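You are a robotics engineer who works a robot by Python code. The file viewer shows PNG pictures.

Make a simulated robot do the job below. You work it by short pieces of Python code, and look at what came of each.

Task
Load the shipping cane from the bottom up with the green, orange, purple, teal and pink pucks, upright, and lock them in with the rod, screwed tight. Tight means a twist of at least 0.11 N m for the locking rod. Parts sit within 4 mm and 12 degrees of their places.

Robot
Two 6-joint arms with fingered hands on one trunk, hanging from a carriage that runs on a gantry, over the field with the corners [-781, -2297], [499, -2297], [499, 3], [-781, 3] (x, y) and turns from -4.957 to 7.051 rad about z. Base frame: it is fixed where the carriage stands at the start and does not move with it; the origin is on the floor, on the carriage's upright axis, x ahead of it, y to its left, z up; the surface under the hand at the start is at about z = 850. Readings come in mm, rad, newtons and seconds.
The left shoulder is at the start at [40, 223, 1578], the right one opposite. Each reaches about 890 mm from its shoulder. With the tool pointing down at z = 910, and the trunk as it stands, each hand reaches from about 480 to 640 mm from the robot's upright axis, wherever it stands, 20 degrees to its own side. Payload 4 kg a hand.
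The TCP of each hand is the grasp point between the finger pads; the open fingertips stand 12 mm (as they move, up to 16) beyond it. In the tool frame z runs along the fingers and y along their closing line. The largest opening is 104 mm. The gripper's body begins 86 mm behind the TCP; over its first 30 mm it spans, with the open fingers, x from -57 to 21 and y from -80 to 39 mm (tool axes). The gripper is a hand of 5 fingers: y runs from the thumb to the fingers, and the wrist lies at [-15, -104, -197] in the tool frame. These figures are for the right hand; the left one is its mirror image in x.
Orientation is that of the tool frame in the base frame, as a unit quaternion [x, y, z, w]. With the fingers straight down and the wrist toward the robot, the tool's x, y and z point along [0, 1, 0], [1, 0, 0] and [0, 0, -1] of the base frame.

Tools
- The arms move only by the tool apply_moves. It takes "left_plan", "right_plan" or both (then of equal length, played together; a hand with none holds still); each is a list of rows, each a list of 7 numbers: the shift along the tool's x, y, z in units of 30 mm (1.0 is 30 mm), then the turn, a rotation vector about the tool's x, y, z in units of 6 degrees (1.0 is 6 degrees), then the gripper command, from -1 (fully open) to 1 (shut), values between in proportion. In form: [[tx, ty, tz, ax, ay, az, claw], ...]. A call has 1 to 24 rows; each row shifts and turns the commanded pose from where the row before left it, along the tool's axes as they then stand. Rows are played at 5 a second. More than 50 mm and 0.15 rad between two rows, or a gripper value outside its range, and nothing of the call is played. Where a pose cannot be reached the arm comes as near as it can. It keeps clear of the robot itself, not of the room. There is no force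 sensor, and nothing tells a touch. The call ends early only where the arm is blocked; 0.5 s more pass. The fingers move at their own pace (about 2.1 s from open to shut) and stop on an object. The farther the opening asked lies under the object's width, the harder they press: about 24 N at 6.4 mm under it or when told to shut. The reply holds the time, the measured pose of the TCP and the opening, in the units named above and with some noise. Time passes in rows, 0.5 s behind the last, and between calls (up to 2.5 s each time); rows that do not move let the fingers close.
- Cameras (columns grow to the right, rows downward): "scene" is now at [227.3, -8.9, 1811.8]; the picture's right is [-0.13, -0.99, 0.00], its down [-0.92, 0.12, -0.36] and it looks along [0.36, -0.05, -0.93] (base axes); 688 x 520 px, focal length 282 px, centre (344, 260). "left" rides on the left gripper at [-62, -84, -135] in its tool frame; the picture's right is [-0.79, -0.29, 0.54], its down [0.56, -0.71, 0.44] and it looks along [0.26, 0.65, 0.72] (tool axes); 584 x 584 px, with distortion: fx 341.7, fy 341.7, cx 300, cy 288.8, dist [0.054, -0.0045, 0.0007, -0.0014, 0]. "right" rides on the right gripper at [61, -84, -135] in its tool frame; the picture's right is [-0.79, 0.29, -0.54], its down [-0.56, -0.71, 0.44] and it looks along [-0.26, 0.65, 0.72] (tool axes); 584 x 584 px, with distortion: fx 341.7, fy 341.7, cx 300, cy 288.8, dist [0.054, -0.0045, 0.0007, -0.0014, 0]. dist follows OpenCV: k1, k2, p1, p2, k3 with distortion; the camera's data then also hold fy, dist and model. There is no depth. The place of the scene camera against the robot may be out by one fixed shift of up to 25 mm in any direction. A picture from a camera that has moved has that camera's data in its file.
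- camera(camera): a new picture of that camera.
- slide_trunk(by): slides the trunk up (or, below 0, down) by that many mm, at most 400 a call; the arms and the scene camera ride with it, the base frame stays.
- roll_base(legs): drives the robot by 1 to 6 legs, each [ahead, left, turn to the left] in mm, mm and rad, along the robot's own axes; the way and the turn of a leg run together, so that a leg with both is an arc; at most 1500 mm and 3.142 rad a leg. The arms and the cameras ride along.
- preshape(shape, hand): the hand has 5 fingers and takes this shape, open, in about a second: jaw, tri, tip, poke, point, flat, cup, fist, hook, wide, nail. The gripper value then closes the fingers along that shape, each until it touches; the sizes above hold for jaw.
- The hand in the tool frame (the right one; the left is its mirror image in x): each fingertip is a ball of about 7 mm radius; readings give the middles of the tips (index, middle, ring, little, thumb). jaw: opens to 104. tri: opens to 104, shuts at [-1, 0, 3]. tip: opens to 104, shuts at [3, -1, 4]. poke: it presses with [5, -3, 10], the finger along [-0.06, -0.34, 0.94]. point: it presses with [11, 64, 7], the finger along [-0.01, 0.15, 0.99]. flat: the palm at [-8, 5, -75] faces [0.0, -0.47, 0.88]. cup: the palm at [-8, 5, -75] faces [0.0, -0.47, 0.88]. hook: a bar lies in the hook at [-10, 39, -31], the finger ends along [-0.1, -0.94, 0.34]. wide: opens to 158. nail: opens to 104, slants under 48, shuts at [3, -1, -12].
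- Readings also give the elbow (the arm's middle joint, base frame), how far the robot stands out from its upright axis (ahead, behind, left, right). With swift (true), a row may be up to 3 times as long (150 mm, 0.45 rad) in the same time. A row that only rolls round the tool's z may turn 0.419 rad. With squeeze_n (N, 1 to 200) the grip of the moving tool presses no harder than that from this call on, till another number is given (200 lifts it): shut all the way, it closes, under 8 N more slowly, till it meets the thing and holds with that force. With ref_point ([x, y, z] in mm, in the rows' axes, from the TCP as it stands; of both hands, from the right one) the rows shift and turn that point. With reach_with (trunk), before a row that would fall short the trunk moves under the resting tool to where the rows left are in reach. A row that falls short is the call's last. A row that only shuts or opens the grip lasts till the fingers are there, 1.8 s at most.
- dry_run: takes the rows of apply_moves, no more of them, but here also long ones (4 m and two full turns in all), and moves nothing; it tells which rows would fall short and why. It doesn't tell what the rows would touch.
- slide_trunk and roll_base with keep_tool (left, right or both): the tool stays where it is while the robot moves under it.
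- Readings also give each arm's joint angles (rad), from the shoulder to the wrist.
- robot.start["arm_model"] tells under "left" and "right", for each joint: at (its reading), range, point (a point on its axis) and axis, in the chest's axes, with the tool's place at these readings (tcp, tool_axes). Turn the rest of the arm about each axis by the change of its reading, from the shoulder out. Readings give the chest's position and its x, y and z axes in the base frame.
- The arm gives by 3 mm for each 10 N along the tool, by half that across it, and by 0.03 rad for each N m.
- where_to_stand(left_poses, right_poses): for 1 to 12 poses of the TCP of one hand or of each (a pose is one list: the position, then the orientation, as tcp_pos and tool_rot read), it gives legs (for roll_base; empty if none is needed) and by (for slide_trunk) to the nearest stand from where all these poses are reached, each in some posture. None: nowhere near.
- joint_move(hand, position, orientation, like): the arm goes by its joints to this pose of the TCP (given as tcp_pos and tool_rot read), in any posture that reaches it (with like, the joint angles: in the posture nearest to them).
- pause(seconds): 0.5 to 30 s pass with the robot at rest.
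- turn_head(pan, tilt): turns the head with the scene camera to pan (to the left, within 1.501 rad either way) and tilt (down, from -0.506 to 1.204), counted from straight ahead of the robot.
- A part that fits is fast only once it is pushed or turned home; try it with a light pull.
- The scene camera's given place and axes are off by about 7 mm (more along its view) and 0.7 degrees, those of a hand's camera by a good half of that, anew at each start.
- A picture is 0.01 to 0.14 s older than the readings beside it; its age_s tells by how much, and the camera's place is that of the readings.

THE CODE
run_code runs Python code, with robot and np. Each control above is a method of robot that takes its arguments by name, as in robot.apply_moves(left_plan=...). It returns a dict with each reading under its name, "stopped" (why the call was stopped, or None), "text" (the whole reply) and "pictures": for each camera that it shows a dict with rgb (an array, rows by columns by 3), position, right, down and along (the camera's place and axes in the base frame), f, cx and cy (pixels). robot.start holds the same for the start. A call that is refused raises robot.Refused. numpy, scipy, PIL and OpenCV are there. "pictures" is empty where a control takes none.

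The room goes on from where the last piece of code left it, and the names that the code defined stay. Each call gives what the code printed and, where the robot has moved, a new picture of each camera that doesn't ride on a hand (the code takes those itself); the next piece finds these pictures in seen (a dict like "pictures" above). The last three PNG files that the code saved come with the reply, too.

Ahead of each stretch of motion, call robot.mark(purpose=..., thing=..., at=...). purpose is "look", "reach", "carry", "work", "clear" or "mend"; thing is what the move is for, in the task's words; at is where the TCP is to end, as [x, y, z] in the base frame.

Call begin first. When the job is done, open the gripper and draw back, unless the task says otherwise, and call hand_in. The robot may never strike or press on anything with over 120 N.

Request:
begin()

```text
The code runs in /workdir/runs/start0.
time: 0.0
left_tcp_pos: [467.4, 312.4, 1181.2]
left_tool_rot: [0.707, 0.707, 0.0, 0.0]
left_finger_gap: 103.4
left_shape: jaw
left_fingertips: [[-10.4, 57.6, 3.0], [9.8, 59.2, 4.1], [30.7, 59.0, 0.3], [54.7, 54.6, -17.6], [-0.6, -59.0, 1.6]]
left_joint angles: [0.023, 0.197, 0.0, 2.098, 0.161, -1.468, 0.099]
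left_elbow: [79.0, 290.0, 1241.1]
right_tcp_pos: [608.1, -131.8, 980.3]
right_tool_rot: [0.708, 0.707, 0.0, 0.0]
right_finger_gap: 103.8
right_shape: jaw
right_fingertips: [[11.1, 57.9, 2.2], [-9.8, 59.0, 4.1], [-30.5, 59.3, 0.1], [-54.4, 54.3, -17.8], [1.0, -58.6, 1.6]]
right_joint angles: [0.44, -0.237, 0.0, 0.812, -0.398, -0.637, 0.276]
right_elbow: [208.6, -142.8, 1287.3]
trunk travel left (down, up): [-751.0, 49.0]
robot x, y, heading: [0.2, -6.2, -0.003]
stands out: [685.0, 94.0, 375.0, 290.0]
chest position: [-0.6, 1.1, 1577.4]
chest axes: [[1.0, 0.0, 0.0], [0.0, 1.0, 0.0], [0.0, 0.0, 1.0]]
head pan, tilt: [-0.131, 1.201]
at 0 s; pictures: scene
```

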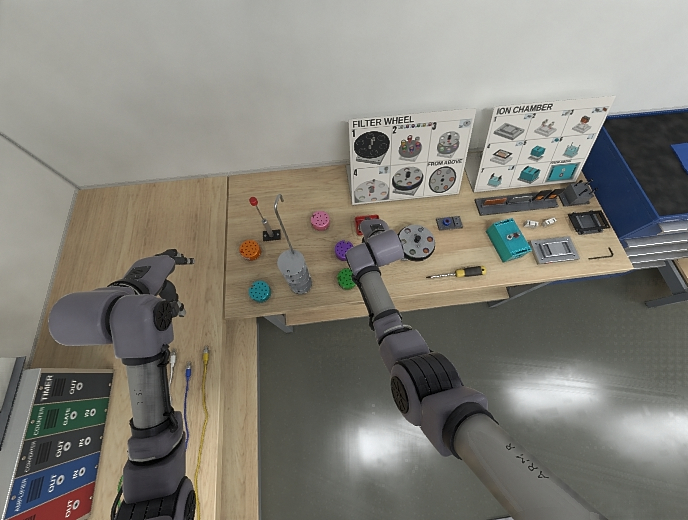

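```python
from PIL import Image
import cv2, json
print(robot.start.keys())
p=robot.start['pictures']['scene']
print({k:v for k,v in p.items() if k!='rgb'})
print(json.dumps(robot.start['arm_model'],default=str))
def save(img,name,box=None,s=1):
    im=Image.fromarray(img)
    if box: im=im.crop(box)
    if s!=1: im=im.resize((int(im.width*s),int(im.height*s)),Image.LANCZOS)
    im.save(name)
save(p['rgb'],'a.png',(220,170,400,320),6)
r=robot.camera(camera='right'); l=robot.camera(camera='left')
print(r['text'])
R0=r['pictures']['right'];L0=l['pictures']['left']
save(R0['rgb'],'r.png',None,1.6); save(L0['rgb'],'l.png',None,1.6)
print({k:v for k,v in R0.items() if k!='rgb'})
```

```text
dict_keys(['stopped', 'text', 'time', 'left_tcp_pos', 'left_tool_rot', 'left_finger_gap', 'left_shape', 'left_fingertips', 'left_joint angles', 'left_elbow', 'right_tcp_pos', 'right_tool_rot', 'right_finger_gap', 'right_shape', 'right_fingertips', 'right_joint angles', 'right_elbow', 'trunk travel left (down, up)', 'robot x, y, heading', 'stands out', 'chest position', 'chest axes', 'head pan, tilt', 'pictures', 'arm_model'])
{'position': array([ 227.3,   -8.9, 1811.8]), 'right': array([-0.1299, -0.9915,  0.    ]), 'down': array([-0.9241,  0.121 , -0.3624]), 'along': array([ 0.3593, -0.0471, -0.932 ]), 'f': 282.4, 'cx': 344.0, 'cy': 260.0, 'age_s': 0.04}
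{"left": {"at": [0.02321, 0.1967, 0.0, 2.09858, 0.15987, -1.46817, 0.09966], "range": [[-1.15192, 2.96706], [-0.40143, 2.56563], [0.0, 0.0], [0.03491, 2.51327], [-2.86234, 2.86234], [-2.00713, 2.00713], [-3.00197, 3.00197]], "point": [[40.0, 152.4, 0.0], [40.0, 223.0, 0.0], [42.4, 243.2, -101.2], [78.1, 290.2, -336.7], [178.2, 285.6, -311.2], [362.1, 327.2, -199.5], [395.2, 327.2, -243.4]], "axis": [[0.0, -1.0, 0.0], [0.9997, 0.0, 0.0233], [0.0, 0.0, 0.0], [0.0045, -0.9807, -0.1953], [-0.8522, 0.0984, -0.5139], [-0.0788, -0.9951, -0.0598], [-0.6019, -0.0003, 0.7986]], "slides": [false, false, false, false, false, false, false], "tcp": [466.6, 312.2, -396.7], "tool_axes": [[-0.0006, 1.0, -0.0001], [1.0, 0.0006, 0.0001], [0.0001, -0.0001, -1.0]]}, "right": {"at": [0.43982, -0.23824, 0.0, 0.81105, -0.39811, -0.63774, 0.27629], "range": [[-1.15192, 2.96706], [-0.40143, 2.56563], [0.0, 0.0], [0.03491, 2.51327], [-2.86234, 2.86234], [-2.00713, 2.00713], [-3.00197, 3.00197]], "point": [[40.0, -152.3, 0.0], [40.0, -223.0, 0.0], [82.7, -198.6, -90.8], [209.8, -141.8, -289.7], [293.0, -120.6, -347.2], [504.3, -146.6, -399.3], [537.4, -146.6, -443.2]], "axis": [[0.0, -1.0, 0.0], [-0.9048, 0.0, -0.4258], [0.0, 0.0, 0.0], [0.1005, -0.9718, -0.2135], [0.941, 0.1625, -0.2968], [0.2179, -0.9621, 0.1641], [0.6018, 0.0001, -0.7986]], "slides": [false, false, false, false, false, false, false], "tcp": [608.7, -131.6, -596.5], "tool_axes": [[-0.0001, 1.0, 0.0], [1.0, 0.0001, 0.0], [0.0, 0.0, -1.0]]}}
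taken
{'position': array([ 524.5,  -70.4, 1116.2]), 'right': array([ 0.2894, -0.7892,  0.5417]), 'down': array([-0.705 , -0.5586, -0.4371]), 'along': array([ 0.6476, -0.2554, -0.718 ]), 'f': 341.7, 'cx': 300.0, 'cy': 288.8, 'fy': 341.7, 'dist': array([ 0.054 , -0.0045,  0.0007, -0.0014,  0.    ]), 'model': 'radial', 'age_s': 0.047}
at 0 s; pictures: a.png, r.png, l.png
```

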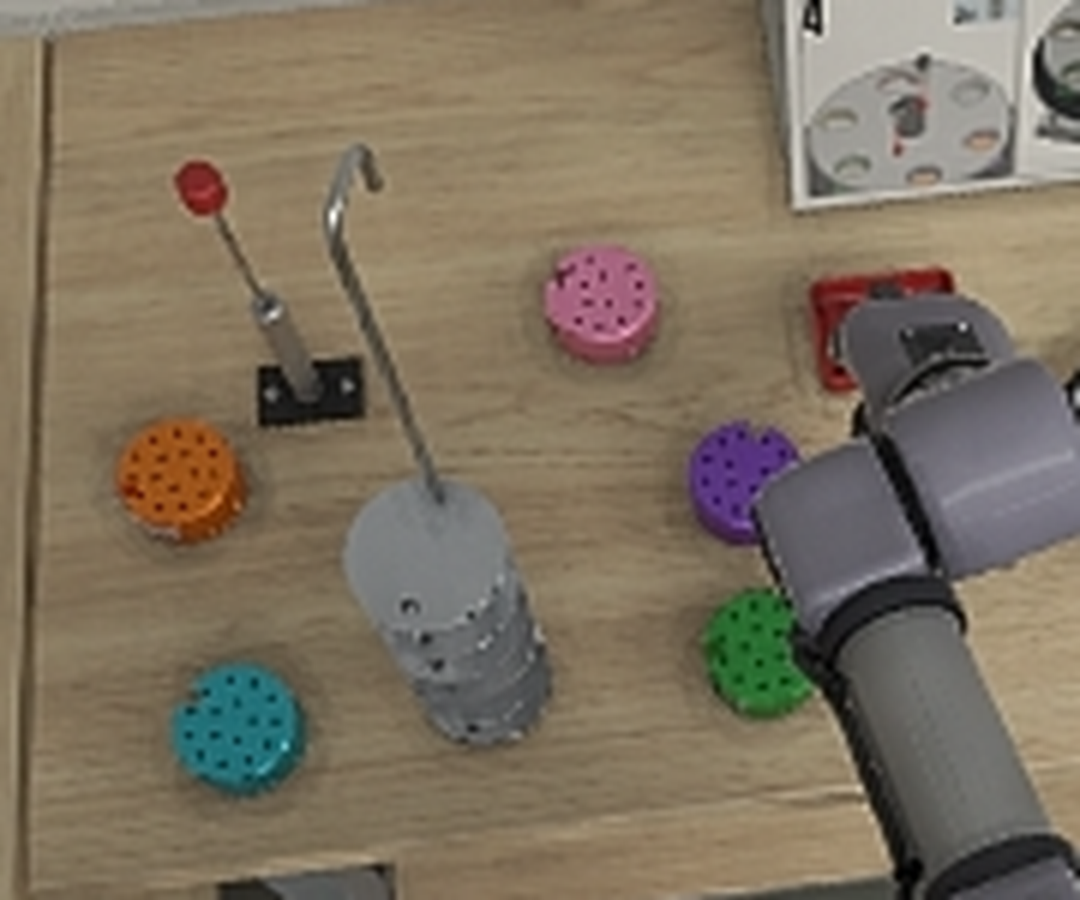

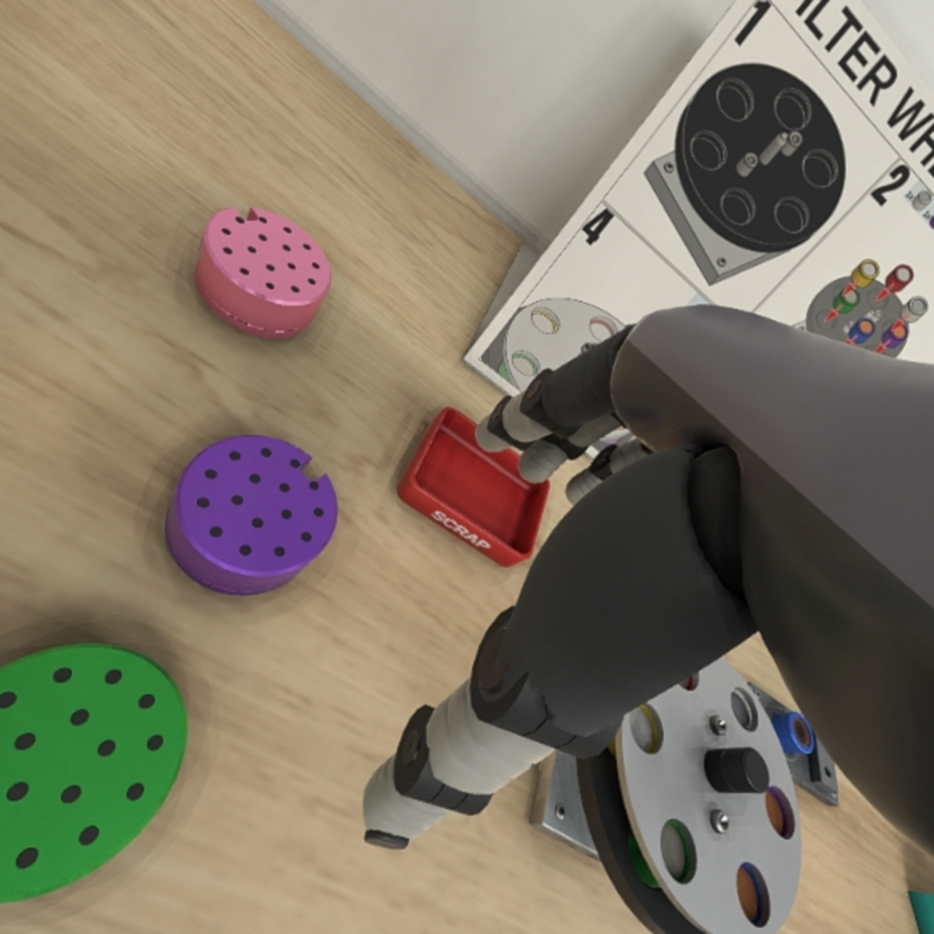

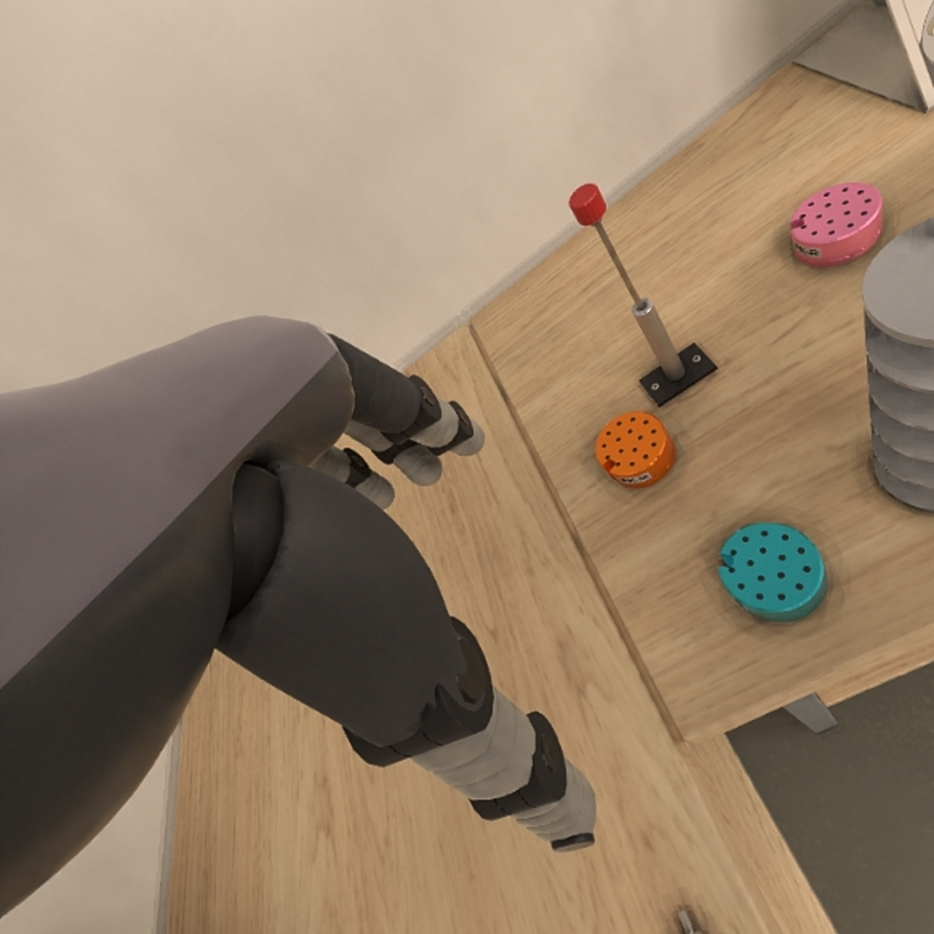

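```python
from scipy.spatial.transform import Rotation as Rot
def shot(cam,n=1):
    ps=[robot.camera(camera=cam)['pictures'][cam] for _ in range(n)]
    p=dict(ps[0]); 
    p['rgb']=np.clip(np.mean([q['rgb'].astype(float) for q in ps],0)+.5,0,255).astype(np.uint8)
    for k in ['position','right','down','along']: p[k]=np.mean([q[k] for q in ps],0)
    return p
def KD(p):
    K=np.array([[p['f'],0,p['cx']],[0,p.get('fy',p['f']),p['cy']],[0,0,1.]])
    return K,np.array(p.get('dist',np.zeros(5)),float)
def Rc(p): return np.array([p['right'],p['down'],p['along']])
def ray(p,u,v):
    K,D=KD(p)
    x,y=cv2.undistortPoints(np.array([[[u,v]]],float),K,D)[0,0]
    d=Rc(p).T@np.array([x,y,1]); return d/np.linalg.norm(d)
def onz(p,u,v,z):
    d=ray(p,u,v); return p['position']+d*(z-p['position'][2])/d[2]
def proj(p,P):
    P=np.atleast_2d(np.array(P,float)); K,D=KD(p)
    Q=(P-p['position'])@Rc(p).T
    return cv2.projectPoints(Q,np.zeros(3),np.zeros(3),K,D)[0][:,0]
def tri(obs):
    A=np.zeros((3,3));b=np.zeros(3)
    for p,u,v in obs:
        d=ray(p,u,v);M=np.eye(3)-np.outer(d,d);A+=M;b+=M@p['position']
    X=np.linalg.solve(A,b)
    return X,[np.round(proj(p,X)[0]-[u,v],1) for p,u,v in obs]
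np.set_printoptions(precision=2,suppress=True)
S0=shot('scene',8);L0=shot('left',6);R0=shot('right',6)
save(S0['rgb'],'a.png',(265,235,325,305),14)
save(L0['rgb'],'l.png',(344,90,584,400),4)
save(R0['rgb'],'r.png',(90,110,250,390),4)
print(L0['position'],Rc(L0))
```

```text
[ 384.   251.5 1315.4] [[-0.29 -0.79 -0.54]
 [-0.71  0.56 -0.44]
 [ 0.65  0.26 -0.72]]
at 0 s; pictures: a.png, l.png, r.png
```

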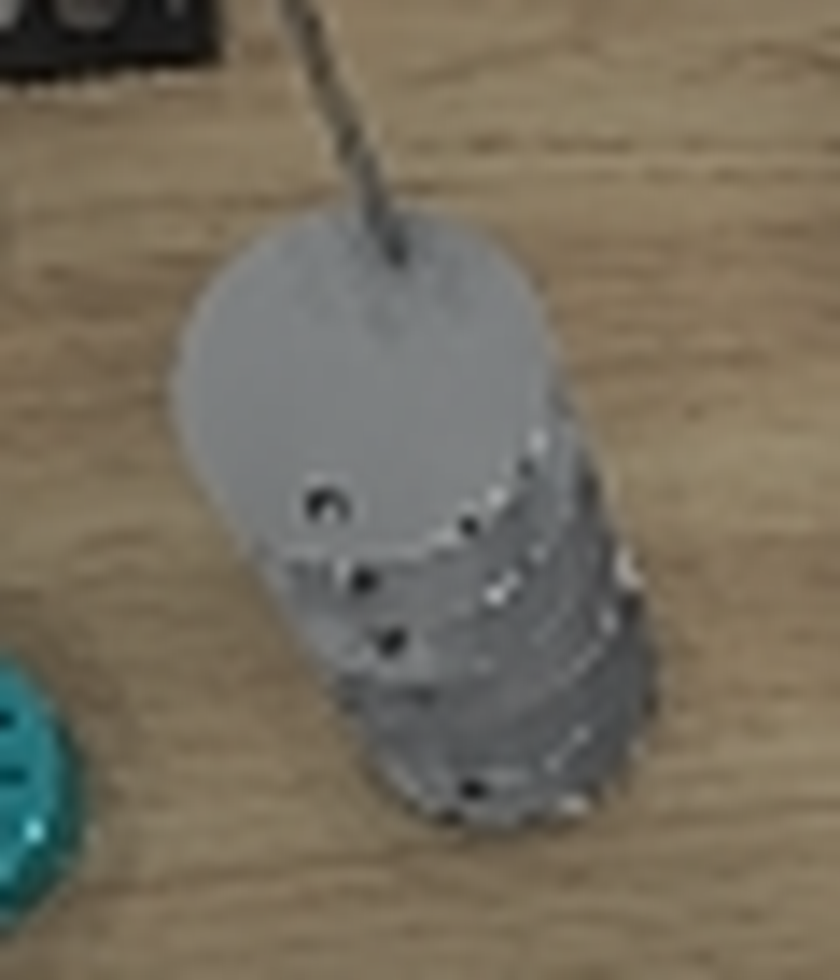

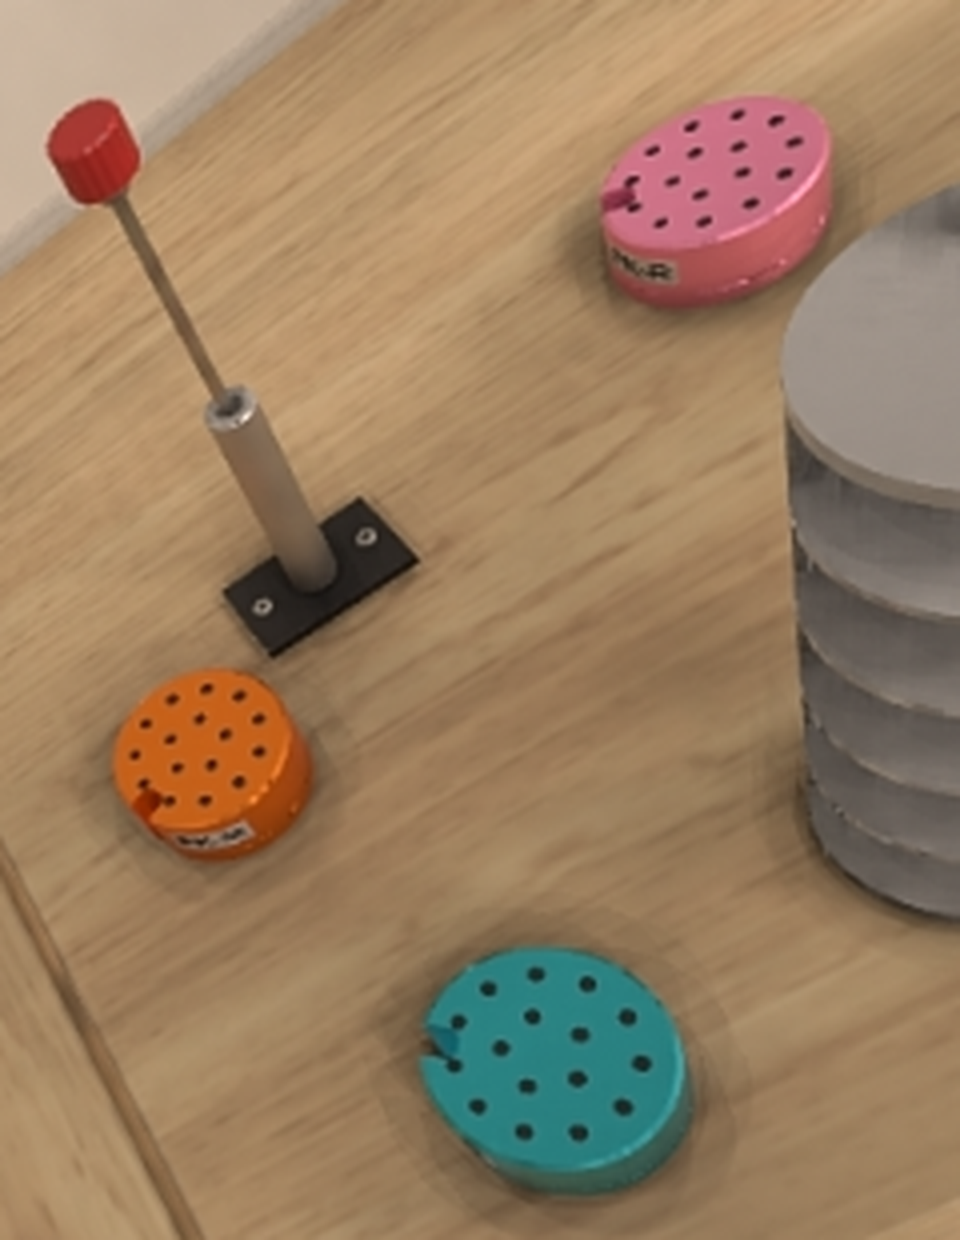

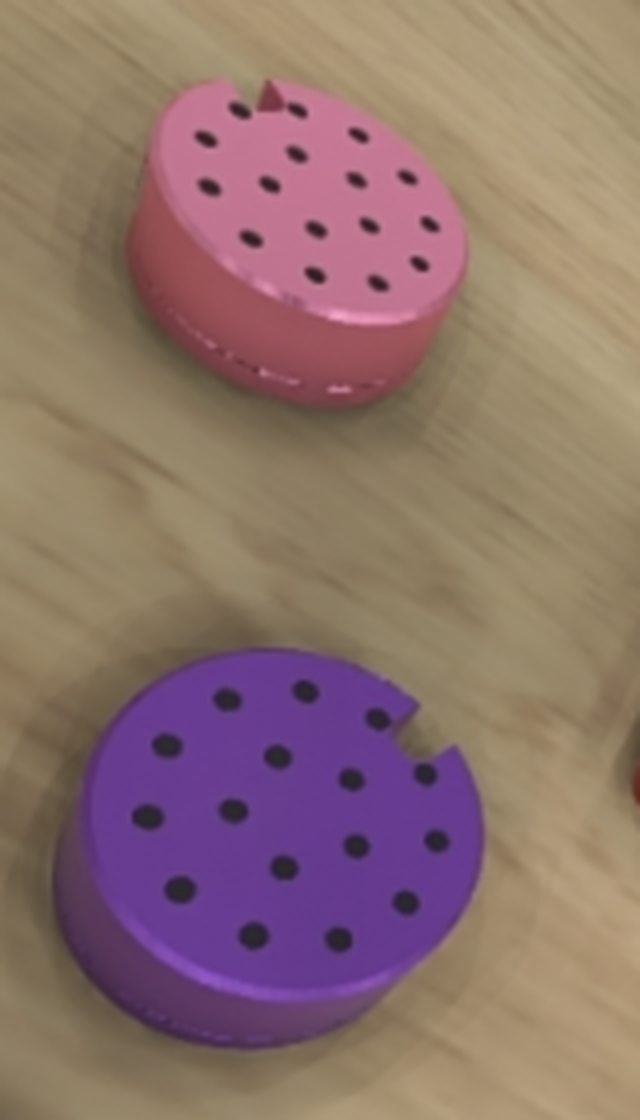

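```python
from scipy.optimize import least_squares
from scipy import ndimage as ndi
def refine(p,pts,r=2.5):
    g=p['rgb'].astype(float).max(2); out=[]
    for u,v in pts:
        for it in range(3):
            R=int(r+2); x0,y0=int(round(u)),int(round(v))
            yy,xx=np.mgrid[y0-R:y0+R+1,x0-R:x0+R+1]
            w=g[yy,xx]; m=((xx-u)**2+(yy-v)**2)<=(r+.5)**2
            bg=np.percentile(w[m],80); ww=np.clip(bg-w-0.15*(bg-w[m].min()),0,None)*m
            u,v=(ww*xx).sum()/ww.sum(),(ww*yy).sum()/ww.sum()
        out.append((u,v))
    return np.array(out)
def crop2px(pts,x0,y0,s): return (np.array(pts,float)+.5)/s-.5+[x0,y0]
# order: outer starting next to the notch going clockwise seen from above, then inner from notch clockwise
pinkR=crop2px([(297,110),(358,135),(407,177),(430,224),(419,264),(378,283),(315,275),(251,238),(209,187),(205,139),(240,110),(297,154),(357,180),(370,226),(316,229),(270,185)],90,110,4)
pinkL=crop2px([(632,181),(653,151),(691,126),(738,115),(776,121),(795,142),(785,173),(751,203),(704,221),(660,222),(634,207),(672,181),(695,153),(739,147),(743,172),(700,194)],344,90,4)
pinkR=refine(R0,pinkR,2.5);pinkL=refine(L0,pinkL,2)
P=[]
for a,b in zip(pinkR,pinkL):
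    X,e=tri([(R0,*a),(L0,*b)]);P.append(X);print(X,e)
P=np.array(P);c=P[11:].mean(0);print(c,np.linalg.norm(P-c,axis=1),np.degrees(np.arctan2(*(P-c)[:,1::-1].T)))
```

```text
[793.19  23.84 881.65] [array([ 0.7, -0.8]), array([0.2, 0.6])]
[799.05  11.61 882.14] [array([ 0.9, -0.9]), array([0.3, 0.8])]
[797.81  -1.89 881.86] [array([ 0.8, -0.8]), array([0.2, 0.7])]
[789.23 -12.47 881.83] [array([ 0.8, -0.8]), array([0.2, 0.7])]
[776.79 -16.82 881.3 ] [array([ 0.7, -0.8]), array([0.2, 0.6])]
[763.59 -13.57 881.28] [array([ 0.7, -0.8]), array([0.2, 0.6])]
[754.44  -3.61 881.18] [array([ 0.8, -0.9]), array([0.3, 0.7])]
[751.67   9.81 881.55] [array([ 0.8, -0.9]), array([0.3, 0.7])]
[756.75  22.4  881.78] [array([ 0.9, -1. ]), array([0.3, 0.7])]
[767.78  30.12 881.92] [array([ 0.9, -1. ]), array([0.3, 0.7])]
[782.23  30.71 882.2 ] [array([ 1.4, -1.6]), array([0.5, 1.1])]
[780.96  16.7  882.03] [array([ 0.8, -0.9]), array([0.3, 0.7])]
[786.31   4.9  881.76] [array([ 0.8, -0.8]), array([0.2, 0.6])]
[776.7   -3.82 881.61] [array([ 0.7, -0.8]), array([0.2, 0.6])]
[765.44   2.79 881.71] [array([ 0.8, -0.8]), array([0.3, 0.6])]
[768.38  15.62 881.62] [array([ 0.8, -0.9]), array([0.3, 0.7])]
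[775.56   7.24 881.75] [24.22 23.89 24.06 23.99 24.1  24.01 23.75 24.02 24.16 24.17 24.4  10.9
 11.   11.12 11.05 11.04] [  43.28   10.54  -22.31  -55.26  -87.07 -119.89 -152.8   173.86  141.12
  108.78   74.13   60.27  -12.29  -84.09 -156.27  130.59]
at 0 s; pictures: none, as the robot has not moved
```

```python
ANG=np.radians(np.r_[-(0.5+np.arange(11))*360/11, -np.arange(5)*72]); RAD=np.r_[[24.]*11,[11.]*5]
HOLES=np.c_[RAD*np.cos(ANG),RAD*np.sin(ANG),np.zeros(16)]  # notch along +x
def Rz(a): return Rot.from_euler('z',a).as_matrix()
def fitflat(p,pts,idx=None,z=None,x0=None):
    idx=np.arange(16) if idx is None else np.array(idx)
    best=None
    c=onz(p,*np.mean(pts,0),881.7 if z is None else z)
    for a in np.arange(0,6.28,1.):
        def f(x):
            zz=x[2] if z is None else z
            return np.r_[(proj(p,HOLES[idx]@Rz(x[3]).T+[x[0],x[1],zz])-pts).ravel(),(x[2]-zz)]
        s=least_squares(f,[*c,a])
        if best is None or s.cost<best.cost: best=s
    x=best.x; return np.r_[x[:3],(np.degrees(x[3])+180)%360-180],np.sqrt(2*best.cost/len(pts))
purR=refine(R0,crop2px([(425,774),(436,841),(405,903),(338,939),(253,936),(180,889),(147,817),(167,745),(227,699),(305,691),(377,719),(351,779),(356,846),(284,867),(233,811),(277,757)],90,110,4),3.5)
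orL=refine(L0,crop2px([(143,784),(134,754),(146,723),(172,699),(206,689),(239,695),(258,719),(259,751),(238,782),(205,800),(169,800),(177,768),(170,739),(200,718),(225,734),(211,765)],344,90,4),2)
teL=refine(L0,crop2px([(458,1022),(488,989),(535,974),(587,984),(627,1017),(641,1063),(623,1107),(578,1132),(524,1132),(477,1106),(454,1066),(500,1048),(532,1017),(580,1034),(577,1079),(527,1086)],344,90,4),2.5)
ok=[1,2,3,4,5,6,7,8,9,11,12,13,14,15]
for n,p,pts in [('pinkR',R0,pinkR),('pinkL',L0,pinkL),('pur',R0,purR),('or',L0,orL),('te',L0,teL)]:
    print(n,fitflat(p,pts[ok],ok),fitflat(p,pts[ok],ok,z=881.7))
# rectified top views
def ortho(p,z,xc,yc,half,s=6):
    n=int(2*half*s); g=(np.arange(n)+.5)/s-half
    X,Y=np.meshgrid(xc-g,yc-g,indexing='ij')
    uv=proj(p,np.c_[X.ravel(),Y.ravel(),np.full(X.size,z)]).astype(np.float32).reshape(n,n,2)
    return cv2.remap(p['rgb'],uv[...,0],uv[...,1],cv2.INTER_CUBIC)
save(ortho(R0,881.7,620,-40,110,4),'a.png')
save(ortho(S0,881.7,670,120,250,2),'b.png')
save(ortho(L0,881.7,670,120,250,2),'c.png')
```

```text
pinkR (array([772.84,   6.78, 882.85,  59.68]), np.float64(0.08273825112693953)) (array([774.04,   7.15, 881.7 ,  59.66]), np.float64(0.13319230677949612))
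pinkL (array([776.06,   7.22, 882.66,  59.08]), np.float64(0.11751369312166005)) (array([776.93,   6.67, 881.7 ,  59.07]), np.float64(0.12154111616228236))
pur (array([642.45, -66.74, 883.17, -19.33]), np.float64(0.06082491410412425)) (array([643.16, -66.7 , 881.7 , -19.32]), np.float64(0.18926180537081067))
or (array([688.4 , 263.67, 883.77, 109.62]), np.float64(0.07677134575602645)) (array([689.85, 263.71, 881.7 , 109.63]), np.float64(0.09695851744979507))
te (array([532.44, 232.66, 882.24,  51.89]), np.float64(0.07768091206623899)) (array([532.62, 232.63, 881.7 ,  51.89]), np.float64(0.08092462231707409))
at 0 s; pictures: a.png, b.png, c.png
```

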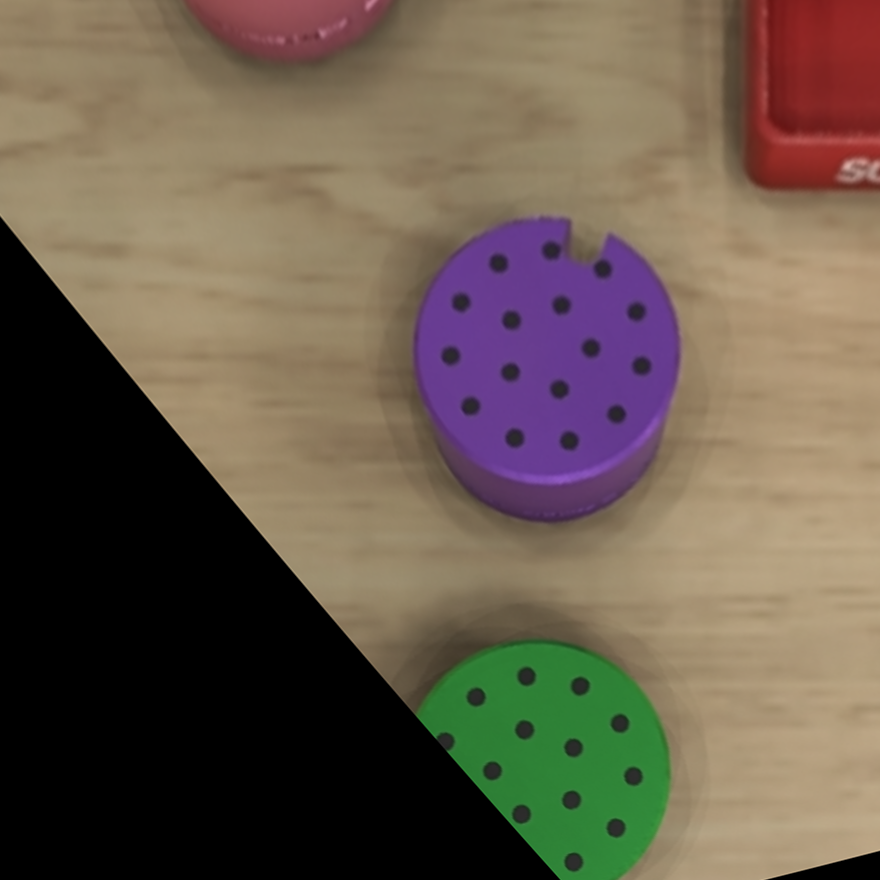

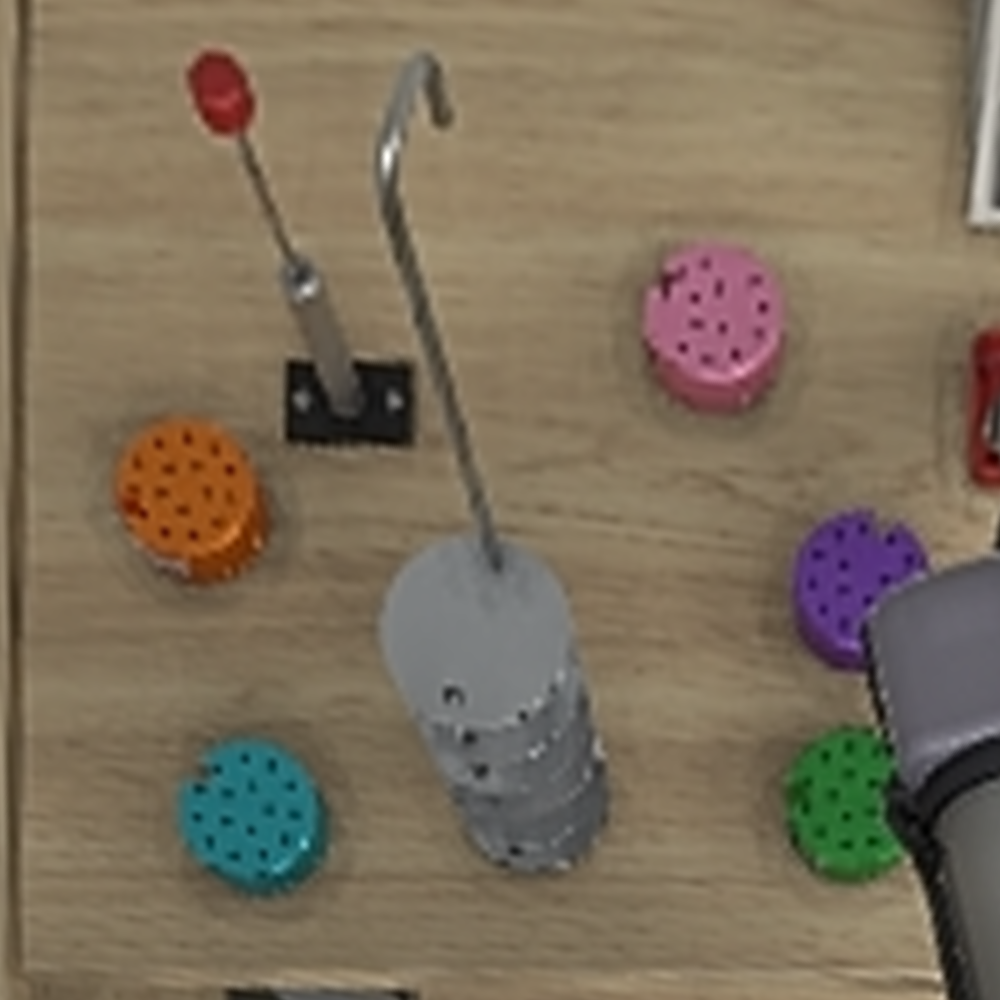

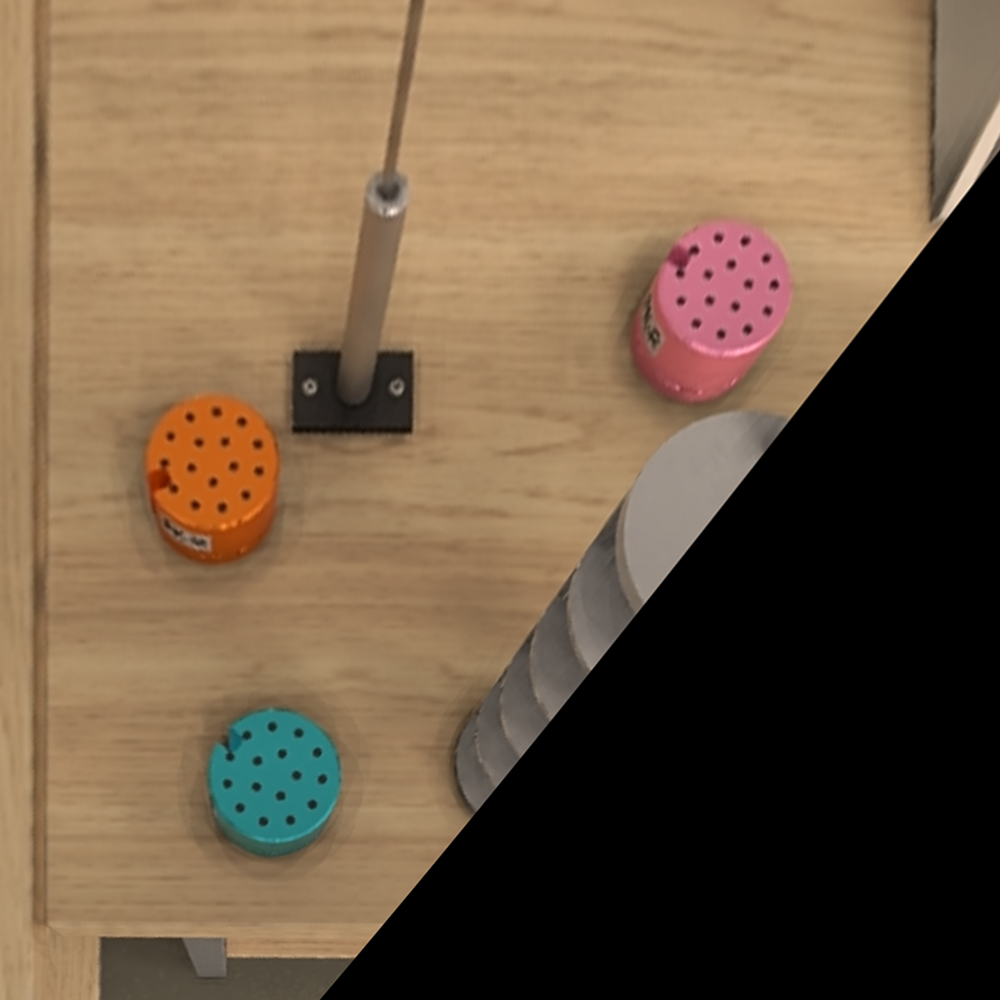

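```python
gpts=np.array([(526,676),(580,686),(619,723),(633,776),(616,828),(573,862),(476,697),(524,730),(573,748),(571,800),(521,814),(492,771)],float)
W=np.c_[620+110-(gpts[:,1]+.5)/4,-40+110-(gpts[:,0]+.5)/4,np.full(len(gpts),881.7)]
guv=refine(R0,proj(R0,W),4.5)
res=[]
for o in range(11):
  for i in range(5):
    idx=[(o+k)%11 for k in range(6)]+[(o-1)%11]+[11+(i+k)%5 for k in range(5)]
    H=HOLES[idx]; A=(H[:,0]+1j*H[:,1]); B=W[:,0]+1j*W[:,1]
    a=np.angle(((B-B.mean())*np.conj(A-A.mean())).sum())
    e=np.abs((A-A.mean())*np.exp(1j*a)-(B-B.mean())).mean(); res.append((e,idx,np.degrees(a)))
res.sort(key=lambda t:t[0])
for e,idx,a in res[:3]: print(e,a,fitflat(R0,guv,idx))
def enh(img,box,s,lo=None,hi=None):
    a=img[box[1]:box[3],box[0]:box[2]].astype(float)
    lo=np.percentile(a,1) if lo is None else lo; hi=np.percentile(a,99) if hi is None else hi
    a=np.clip((a-lo)/(hi-lo),0,1)*255
    return cv2.resize(a.astype(np.uint8),None,fx=s,fy=s,interpolation=cv2.INTER_CUBIC)
save(enh(L0['rgb'],(510,125,584,330),6),'l.png')
save(enh(S0['rgb'],(240,188,325,305),9),'a.png')
```

```text
0.15435012888783056 87.86223737623705 (array([536.74, -64.18, 883.38,  87.73]), np.float64(0.3170399527933085))
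0.6857772422809565 154.2703124520115 (array([536.62, -64.23, 883.55, 154.17]), np.float64(2.1092709354732886))
0.690193919825821 21.454167022348283 (array([536.88, -64.12, 882.79,  21.26]), np.float64(1.740980043326684))
at 0 s; pictures: l.png, a.png
```

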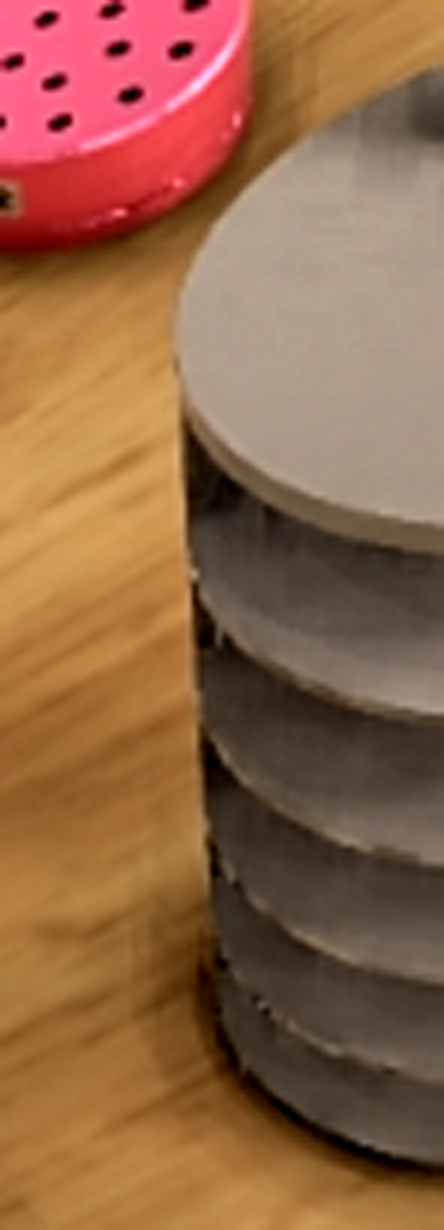

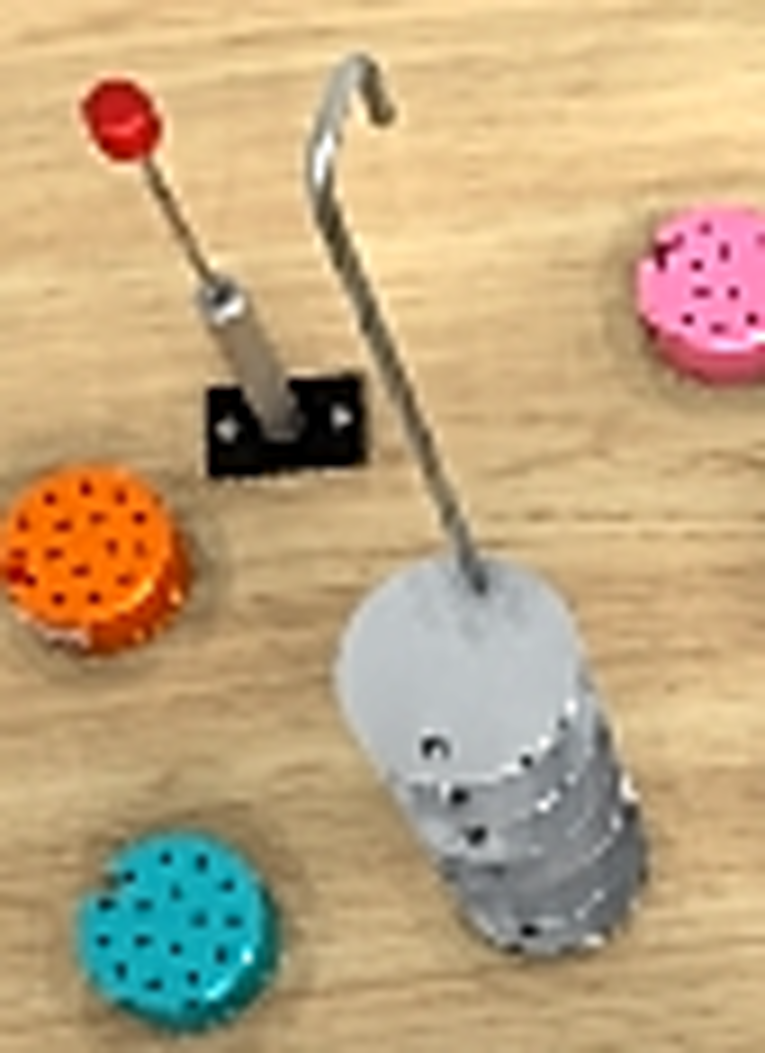

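```python
PK={'green':[536.7,-64.2,883,87.8],'orange':[689,263.7,883,109.6],'purple':[642.5,-66.7,883,-19.3],'teal':[532.4,232.6,883,51.9],'pink':[774.5,7,883,59.4]}
def o2w(u,v,xc=670,yc=120,half=250,s=2,z=881.7): return np.array([xc+half-(v+.5)/s,yc+half-(u+.5)/s,z])
sc={'green':(850,798),'orange':(186,487),'purple':(861,578),'teal':(249,807),'pink':(714,311)}
suv=np.array([proj(S0,o2w(*sc[k]))[0] for k in PK]); SW=np.array([PK[k][:3] for k in PK])
def adj(p,x):
    q=dict(p); R=Rot.from_rotvec(x[3:6]).as_matrix()
    q['position']=p['position']+x[:3]
    for k in ['right','down','along']: q[k]=R@p[k]
    return q
s=least_squares(lambda x:np.r_[(proj(adj(S0,x),SW)-suv).ravel()/0.3,x[:3]/15,x[3:]/0.012],np.zeros(6))
print(s.x[:3],np.degrees(s.x[3:]),s.fun[:10]*.3); SC0=adj(S0,s.x); xs0=s.x
c=lambda u,v:crop2px([(u,v)],240,188,9)[0]
cl=lambda u,v:crop2px([(u,v)],344,90,4)[0]
print('knob top',tri([(SC0,*c(118,106)),(L0,*cl(88,132))]))
print('tube top',tri([(SC0,*c(221,298)),(L0,*cl(231,407))]))
print('screws',tri([(SC0,*c(228,428)),(L0,*cl(262,606))]),tri([(SC0,*c(342,414)),(L0,*cl(366,537))]))
# top plate
eL=crop2px([(420,72),(330,112),(260,165),(205,235),(180,300),(177,345),(195,405),(240,455),(320,500),(420,524)],510,125,6)
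eS=crop2px([(337,680),(350,625),(400,572),(450,552),(520,570),(565,615),(582,670),(565,730),(520,765),(460,785),(400,775),(352,730)],240,188,9)
def fc(x):
    return np.r_[[np.linalg.norm(onz(L0,*e,x[2])[:2]-x[:2])-x[3] for e in eL],[0.3*(np.linalg.norm(onz(SC0,*e,x[2])[:2]-x[:2])-x[3]) for e in eS]]
s=least_squares(fc,[545,105,1050,38]);print(s.x,s.fun)
top=s.x
h=onz(SC0,*c(436,747),top[2]);hd=onz(SC0,*c(480,585),top[2]);print(h,hd,np.degrees(np.arctan2(*(h-hd)[1::-1])),np.linalg.norm((h-top[:3])[:2]))
for pts in [[(260,665),(330,698),(420,716)],[(260,800),(340,842),(420,859)],[(280,935),(350,965),(420,978)],[(280,1022),(350,1058),(420,1075)],[(280,1095),(350,1135),(420,1160)]]:
    e=crop2px(pts,510,125,6)
    print(least_squares(lambda z:[np.linalg.norm(onz(L0,*q,z[0])[:2]-top[:2])-top[3] for q in e],[1000]).x if False else [ (z,round(np.mean([np.linalg.norm(onz(L0,*q,z)[:2]-top[:2])-top[3] for q in e]),1)) for z in range(840,1060,2) if abs(np.mean([np.linalg.norm(onz(L0,*q,z)[:2]-top[:2])-top[3] for q in e]))<0.6])
```

```text
[ 21.27 -14.6  -17.83] [ 0.36 -0.02  0.19] [ 0.55 -0.18  0.08 -0.13 -0.11  0.42 -0.04 -0.25 -0.5   0.14]
knob top (array([ 751.84,  189.74, 1076.16]), [array([0.5, 0.3]), array([-1.4, -0.2])])
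tube top (array([746.47, 188.92, 958.  ]), [array([0., 0.]), array([-0.1, -0. ])])
screws (array([744.78, 213.  , 858.79]), [array([-0., -0.]), array([0.1, 0. ])]) (array([746.47, 166.84, 855.98]), [array([0., 0.]), array([-0., -0.])])
[ 548.91   94.57 1049.54   38.37] [-0.68  0.57  0.53 -0.06 -0.4  -0.42 -0.25 -0.15  0.24  0.45  0.04  0.23
  0.5   0.83 -0.03 -0.38 -0.03  0.28 -0.3  -0.21 -0.13 -0.18]
[ 524.66  103.46 1049.54] [ 577.36   86.56 1049.54] 162.2200533307075 25.830774365734026
[(906, np.float64(0.2)), (1004, np.float64(-0.4))]
[(854, np.float64(-0.3)), (964, np.float64(-0.5)), (966, np.float64(0.4))]
[(924, np.float64(-0.2)), (926, np.float64(0.6))]
[(886, np.float64(-0.6)), (888, np.float64(0.2))]
[(850, np.float64(-0.4)), (852, np.float64(0.3))]
at 0 s; pictures: none, as the robot has not moved
```

```python
AM=robot.start['arm_model']
def rodr(a,t):
    K=np.array([[0,-a[2],a[1]],[a[2],0,-a[0]],[-a[1],a[0],0]]);return np.eye(3)+np.sin(t)*K+(1-np.cos(t))*K@K
JI=[0,1,3,4,5,6]
ARM={h:dict(at=np.array(AM[h]['at'])[JI],rng=np.array(AM[h]['range'])[JI],pt=np.array(AM[h]['point'])[JI],ax=np.array([np.array(a)/np.linalg.norm(a) for a in np.array(AM[h]['axis'])[JI]]),tcp=np.array(AM[h]['tcp']),R=np.array(AM[h]['tool_axes']).T) for h in ['left','right']}
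def fk(h,q,full=False):
    A=ARM[h];R=np.eye(3);t=np.zeros(3);pts=[];axs=[]
    for i in range(6):
        pts.append(R@A['pt'][i]+t);axs.append(R@A['ax'][i])
        Ri=rodr(A['ax'][i],q[i]-A['at'][i]);ti=A['pt'][i]-Ri@A['pt'][i]
        t=R@ti+t;R=R@Ri
    if full: return R@A['tcp']+t,R@A['R'],np.array(pts),np.array(axs)
    return R@A['tcp']+t,R@A['R']
def ik(h,P,R,base,q0,iters=60):
    # base = x,y,heading,chest z
    B=Rz(base[2]);p=B.T@(np.array(P,float)-[base[0],base[1],base[3]]);Rt=B.T@R
    q=np.array(q0,float);lo,hi=ARM[h]['rng'].T
    for it in range(iters):
        a,b,pts,axs=fk(h,q,True)
        e=np.r_[(p-a)/300,Rot.from_matrix(Rt@b.T).as_rotvec()]
        if np.abs(e).max()<3e-4: break
        J=np.r_[np.cross(axs,a-pts).T/300,axs.T]
        d=np.linalg.solve(J.T@J+1e-3*np.eye(6),J.T@e); d*=min(1,.4/np.abs(d).max())
        q=np.clip(q+d,lo,hi)
    return q,np.abs(e).max()<3e-3,np.minimum(q-lo,hi-q).min()
def ori(h,psi,th):
    psi,th=np.radians([psi,th]);z=np.array([np.cos(th)*np.cos(psi),np.cos(th)*np.sin(psi),-np.sin(th)])
    y=np.array([-np.sin(psi),np.cos(psi),0])*(1 if h=='left' else -1)
    return np.c_[np.cross(y,z),y,z]
def down(a): # tool straight down, tool y along heading a (deg)
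    y=np.array([np.cos(np.radians(a)),np.sin(np.radians(a)),0]);z=np.array([0,0,-1.]);return np.c_[np.cross(y,z),y,z]
def ikpath(h,poses,base,q0,n=6):
    q=np.array(q0);P0,R0_=fk(h,q);B=Rz(base[2]);P0=B@P0+[base[0],base[1],base[3]];R0_=B@R0_;out=[]
    for P,R in poses:
        rv=Rot.from_matrix(R@R0_.T).as_rotvec();okk=True;mm=9
        for t in np.arange(1,n+1)/n:
            q,o,m=ik(h,P0+(np.array(P)-P0)*t,Rot.from_rotvec(rv*t).as_matrix()@R0_,base,q);okk&=o;mm=min(mm,m)
        out.append((q.copy(),o,okk,m));P0,R0_=np.array(P,float),R
    return out
qL=ARM['left']['at'];qR=ARM['right']['at']
for base in [(0,0,0,1400),(0,-100,0,1400),(0,-100,0,1300),(0,0,-.3,1400),(50,0,-.3,1350)]:
    print('base',base)
    for nm,P,R in [('ins0',(549,95,875),ori('left',-18,40)),('ins4',(549,95,1030),ori('left',-18,40)),('pre',(460,124,875),ori('left',-18,40)),('green',(537,-64,872),ori('left',-80,40)),('orange',(689,264,872),ori('left',-70,40)),('teal',(532,233,872),ori('left',-128,40)),('stage',(537,-64,872),ori('left',-30,40))]:
        q,o,okk,m=ikpath('left',[(P,R)],base,qL)[0];print('  ',nm,q,o,okk,round(m,2))
```

```text
base (0, 0, 0, 1400)
   ins0 [ 0.   -0.4   1.13 -1.63 -0.59  2.6 ] True True 0.0
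   ins4 [-0.04 -0.4   1.68 -1.28 -0.69  1.75] False False 0.0
   pre [-0.28 -0.4   1.42 -1.65 -0.48  2.56] False False 0.0
   green [ 0.11 -0.4   1.32  0.34 -0.64  0.15] False False 0.0
   orange [ 0.68  0.21  0.57  1.22 -0.62 -0.21] True True 0.54
   teal [ 0.86  0.26  0.25  1.2  -1.49 -0.93] False False 0.21
   stage [ 0.03 -0.4   0.93 -2.   -0.54  2.76] False False 0.0
base (0, -100, 0, 1400)
   ins0 [-0.02 -0.23  1.26 -1.29 -0.53  2.38] True True 0.17
   ins4 [-0.01 -0.4   1.79 -0.9  -0.8   1.61] False False 0.0
   pre [-0.28 -0.21  1.52 -1.24 -0.47  2.34] True True 0.19
   green [ 0.08 -0.23  1.46  0.55 -0.76  0.16] True True 0.18
   orange [ 0.93  0.36  0.09  1.56 -0.72 -0.65] False False 0.06
   teal [ 0.64  0.39  0.68  1.31 -1.7  -0.78] False False 0.31
   stage [-0.05 -0.4   1.14 -1.69 -0.41  2.52] False False 0.0
base (0, -100, 0, 1300)
   ins0 [-0.04 -0.37  1.63 -0.98 -0.69  1.83] True True 0.03
   ins4 [ 0.12 -0.4   2.01 -0.87 -1.03  1.3 ] False False 0.0
   pre [-0.3  -0.39  1.9  -0.87 -0.63  1.7 ] True True 0.01
   green [ 0.07 -0.31  1.77  0.36 -1.03  0.31] True True 0.09
   orange [ 0.61  0.4   0.93  1.12 -0.85  0.11] True True 0.8
   teal [ 0.92  0.44  0.38  1.24 -1.71 -0.82] True True 0.3
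   stage [-0.12 -0.4   1.55 -1.22 -0.48  1.7 ] False False 0.0
base (0, 0, -0.3, 1400)
   ins0 [-0.11 -0.22  1.35 -1.36 -0.76  2.59] True True 0.18
   ins4 [-0.11 -0.4   1.86 -1.13 -0.93  1.94] False False 0.0
   pre [-0.38 -0.25  1.57 -1.44 -0.7   2.64] True True 0.15
   green [-0.03 -0.22  1.55  0.29 -0.57  0.49] True True 0.18
   orange [ 0.21  0.52  1.1   1.26 -0.49  0.23] True True 0.92
   teal [ 0.32  0.61  0.89  1.65 -1.41 -0.67] True True 0.59
   stage [-0.03 -0.4   1.13 -1.7  -0.67  2.69] False False 0.0
base (50, 0, -0.3, 1350)
   ins0 [-0.28 -0.35  1.64 -1.35 -0.75  2.39] True True 0.05
   ins4 [-0.21 -0.4   2.1  -1.2  -0.84  1.67] False False 0.0
   pre [-0.57 -0.4   1.82 -1.46 -0.63  2.5 ] True True 0.0
   green [-0.18 -0.35  1.84  0.2  -0.72  0.46] True True 0.06
   orange [-0.06  0.61  1.51  0.96 -0.46  0.7 ] True True 1.0
   teal [-0.03  0.78  1.41  1.84 -1.24 -0.44] True True 0.76
   stage [-0.23 -0.4   1.45 -1.72 -0.6   2.48] False False 0.0
at 0 s; pictures: none, as the robot has not moved
```

```python
for uv in [(110,372),(92,520),(225,318),(630,268),(228,175),(350,205),(460,195)]: print(uv,onz(SC0,*uv,852))
for z in [1000,1050,1100]: print(z,onz(SC0,40,372,z))
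for z in [1250,1300,1350]: print('hook',z,onz(SC0,*c(320,180),z),onz(SC0,*c(358,60),z))
TL=[('green',(537,-64,872),ori('left',-80,40)),('pre',(460,124,875),ori('left',-18,40)),('ins0',(549,95,875),ori('left',-18,40)),('pre4',(460,124,1030),ori('left',-18,40)),('ins4',(549,95,1030),ori('left',-18,40)),('orange',(689,264,872),ori('left',-70,40)),('teal',(532,233,872),ori('left',-125,40)),('stage',(600,-64,872),ori('left',-30,40))]
seedL={'green':[0,-.2,1.5,.3,-.6,.4],'orange':[.3,.5,1.1,1.2,-.5,.2],'teal':[.3,.6,.9,1.6,-1.4,-.7]}
out=[]
import itertools,time
t0=time.time()
for b in itertools.product([0,60,120],[0,-80,-160,-240],[0,-.2,-.4,-.6],[1300,1370,1440]):
    ms=[]
    for nm,P,R in TL:
        q,o,m=ik('left',P,R,b,seedL.get(nm,[-.1,-.2,1.4,-1.3,-.7,2.3]),25);ms.append(m if o else -1)
    out.append((min(ms),b,np.round(ms,2)))
out.sort(key=lambda t:(-t[0],-t[2].sum()))
for o in out[:15]:print(o)
print(time.time()-t0)
```

```text
(110, 372) [334.86 706.36 852.  ]
(92, 520) [-34.3  691.11 852.  ]
(225, 318) [458.04 354.24 852.  ]
(630, 268) [  452.32 -1057.32   852.  ]
(228, 175) [1040.51  356.56  852.  ]
(350, 205) [ 835.56 -115.98  852.  ]
(460, 195) [ 824.34 -549.27  852.  ]
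1000 [ 344.73  775.18 1000.  ]
1050 [ 338.67  724.89 1050.  ]
1100 [ 332.62  674.59 1100.  ]
hook 1250 [ 602.8   89.6 1250. ] [ 636.75   78.69 1250.  ]
hook 1300 [ 570.24   79.2  1300.  ] [ 601.07   69.29 1300.  ]
hook 1350 [ 537.68   68.81 1350.  ] [ 565.39   59.9  1350.  ]
(np.float64(0.18248321795206301), (0, -80, -0.4, 1370), array([0.47, 0.4 , 0.41, 0.18, 0.35, 1.07, 0.61, 0.19]))
(np.float64(0.11394414821963483), (60, -160, -0.2, 1370), array([0.49, 0.45, 0.41, 0.11, 0.3 , 0.93, 0.37, 0.12]))
(np.float64(0.09792861296585942), (0, 0, -0.6, 1370), array([0.42, 0.29, 0.37, 0.1 , 0.3 , 0.76, 0.4 , 0.21]))
(np.float64(0.08524062511271602), (60, -160, -0.4, 1370), array([0.56, 0.12, 0.37, 0.09, 0.2 , 0.44, 0.51, 0.28]))
(np.float64(0.08179675367845246), (60, -80, -0.4, 1370), array([0.39, 0.29, 0.34, 0.08, 0.2 , 0.88, 0.63, 0.11]))
(np.float64(0.0661631514214358), (60, -80, -0.6, 1370), array([0.55, 0.07, 0.26, 0.07, 0.17, 0.46, 0.08, 0.26]))
(np.float64(0.048393001857543805), (120, -160, -0.2, 1370), array([0.45, 0.24, 0.39, 0.05, 0.17, 0.96, 0.54, 0.06]))
(np.float64(0.03823315600152721), (0, -160, -0.2, 1300), array([0.53, 0.48, 0.42, 0.04, 0.3 , 0.92, 0.29, 0.1 ]))
(np.float64(0.03537173724433407), (0, 0, -0.6, 1440), array([0.42, 0.04, 0.14, 0.2 , 0.34, 0.53, 0.67, 0.17]))
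(np.float64(0.029286758831573945), (60, -80, -0.2, 1440), array([0.27, 0.12, 0.27, 0.03, 0.06, 0.83, 0.35, 0.1 ]))
(np.float64(0.0207781639133936), (0, 0, -0.4, 1440), array([0.28, 0.13, 0.21, 0.02, 0.13, 0.92, 0.68, 0.11]))
(-1, (0, -80, -0.4, 1300), array([ 0.48,  0.35,  0.38, -1.  ,  0.24,  1.  ,  0.65,  0.12]))
(-1, (0, -160, -0.4, 1300), array([ 0.48,  0.42,  0.59, -1.  ,  0.15,  0.74,  0.46,  0.31]))
(-1, (60, -160, -0.2, 1300), array([ 0.41,  0.41,  0.38, -1.  ,  0.13,  1.21,  0.47,  0.01]))
(-1, (0, -160, -0.4, 1370), array([ 0.68,  0.25,  0.45,  0.15,  0.33,  0.55, -1.  ,  0.35]))
9.816883325576782
at 0 s; pictures: none, as the robot has not moved
```

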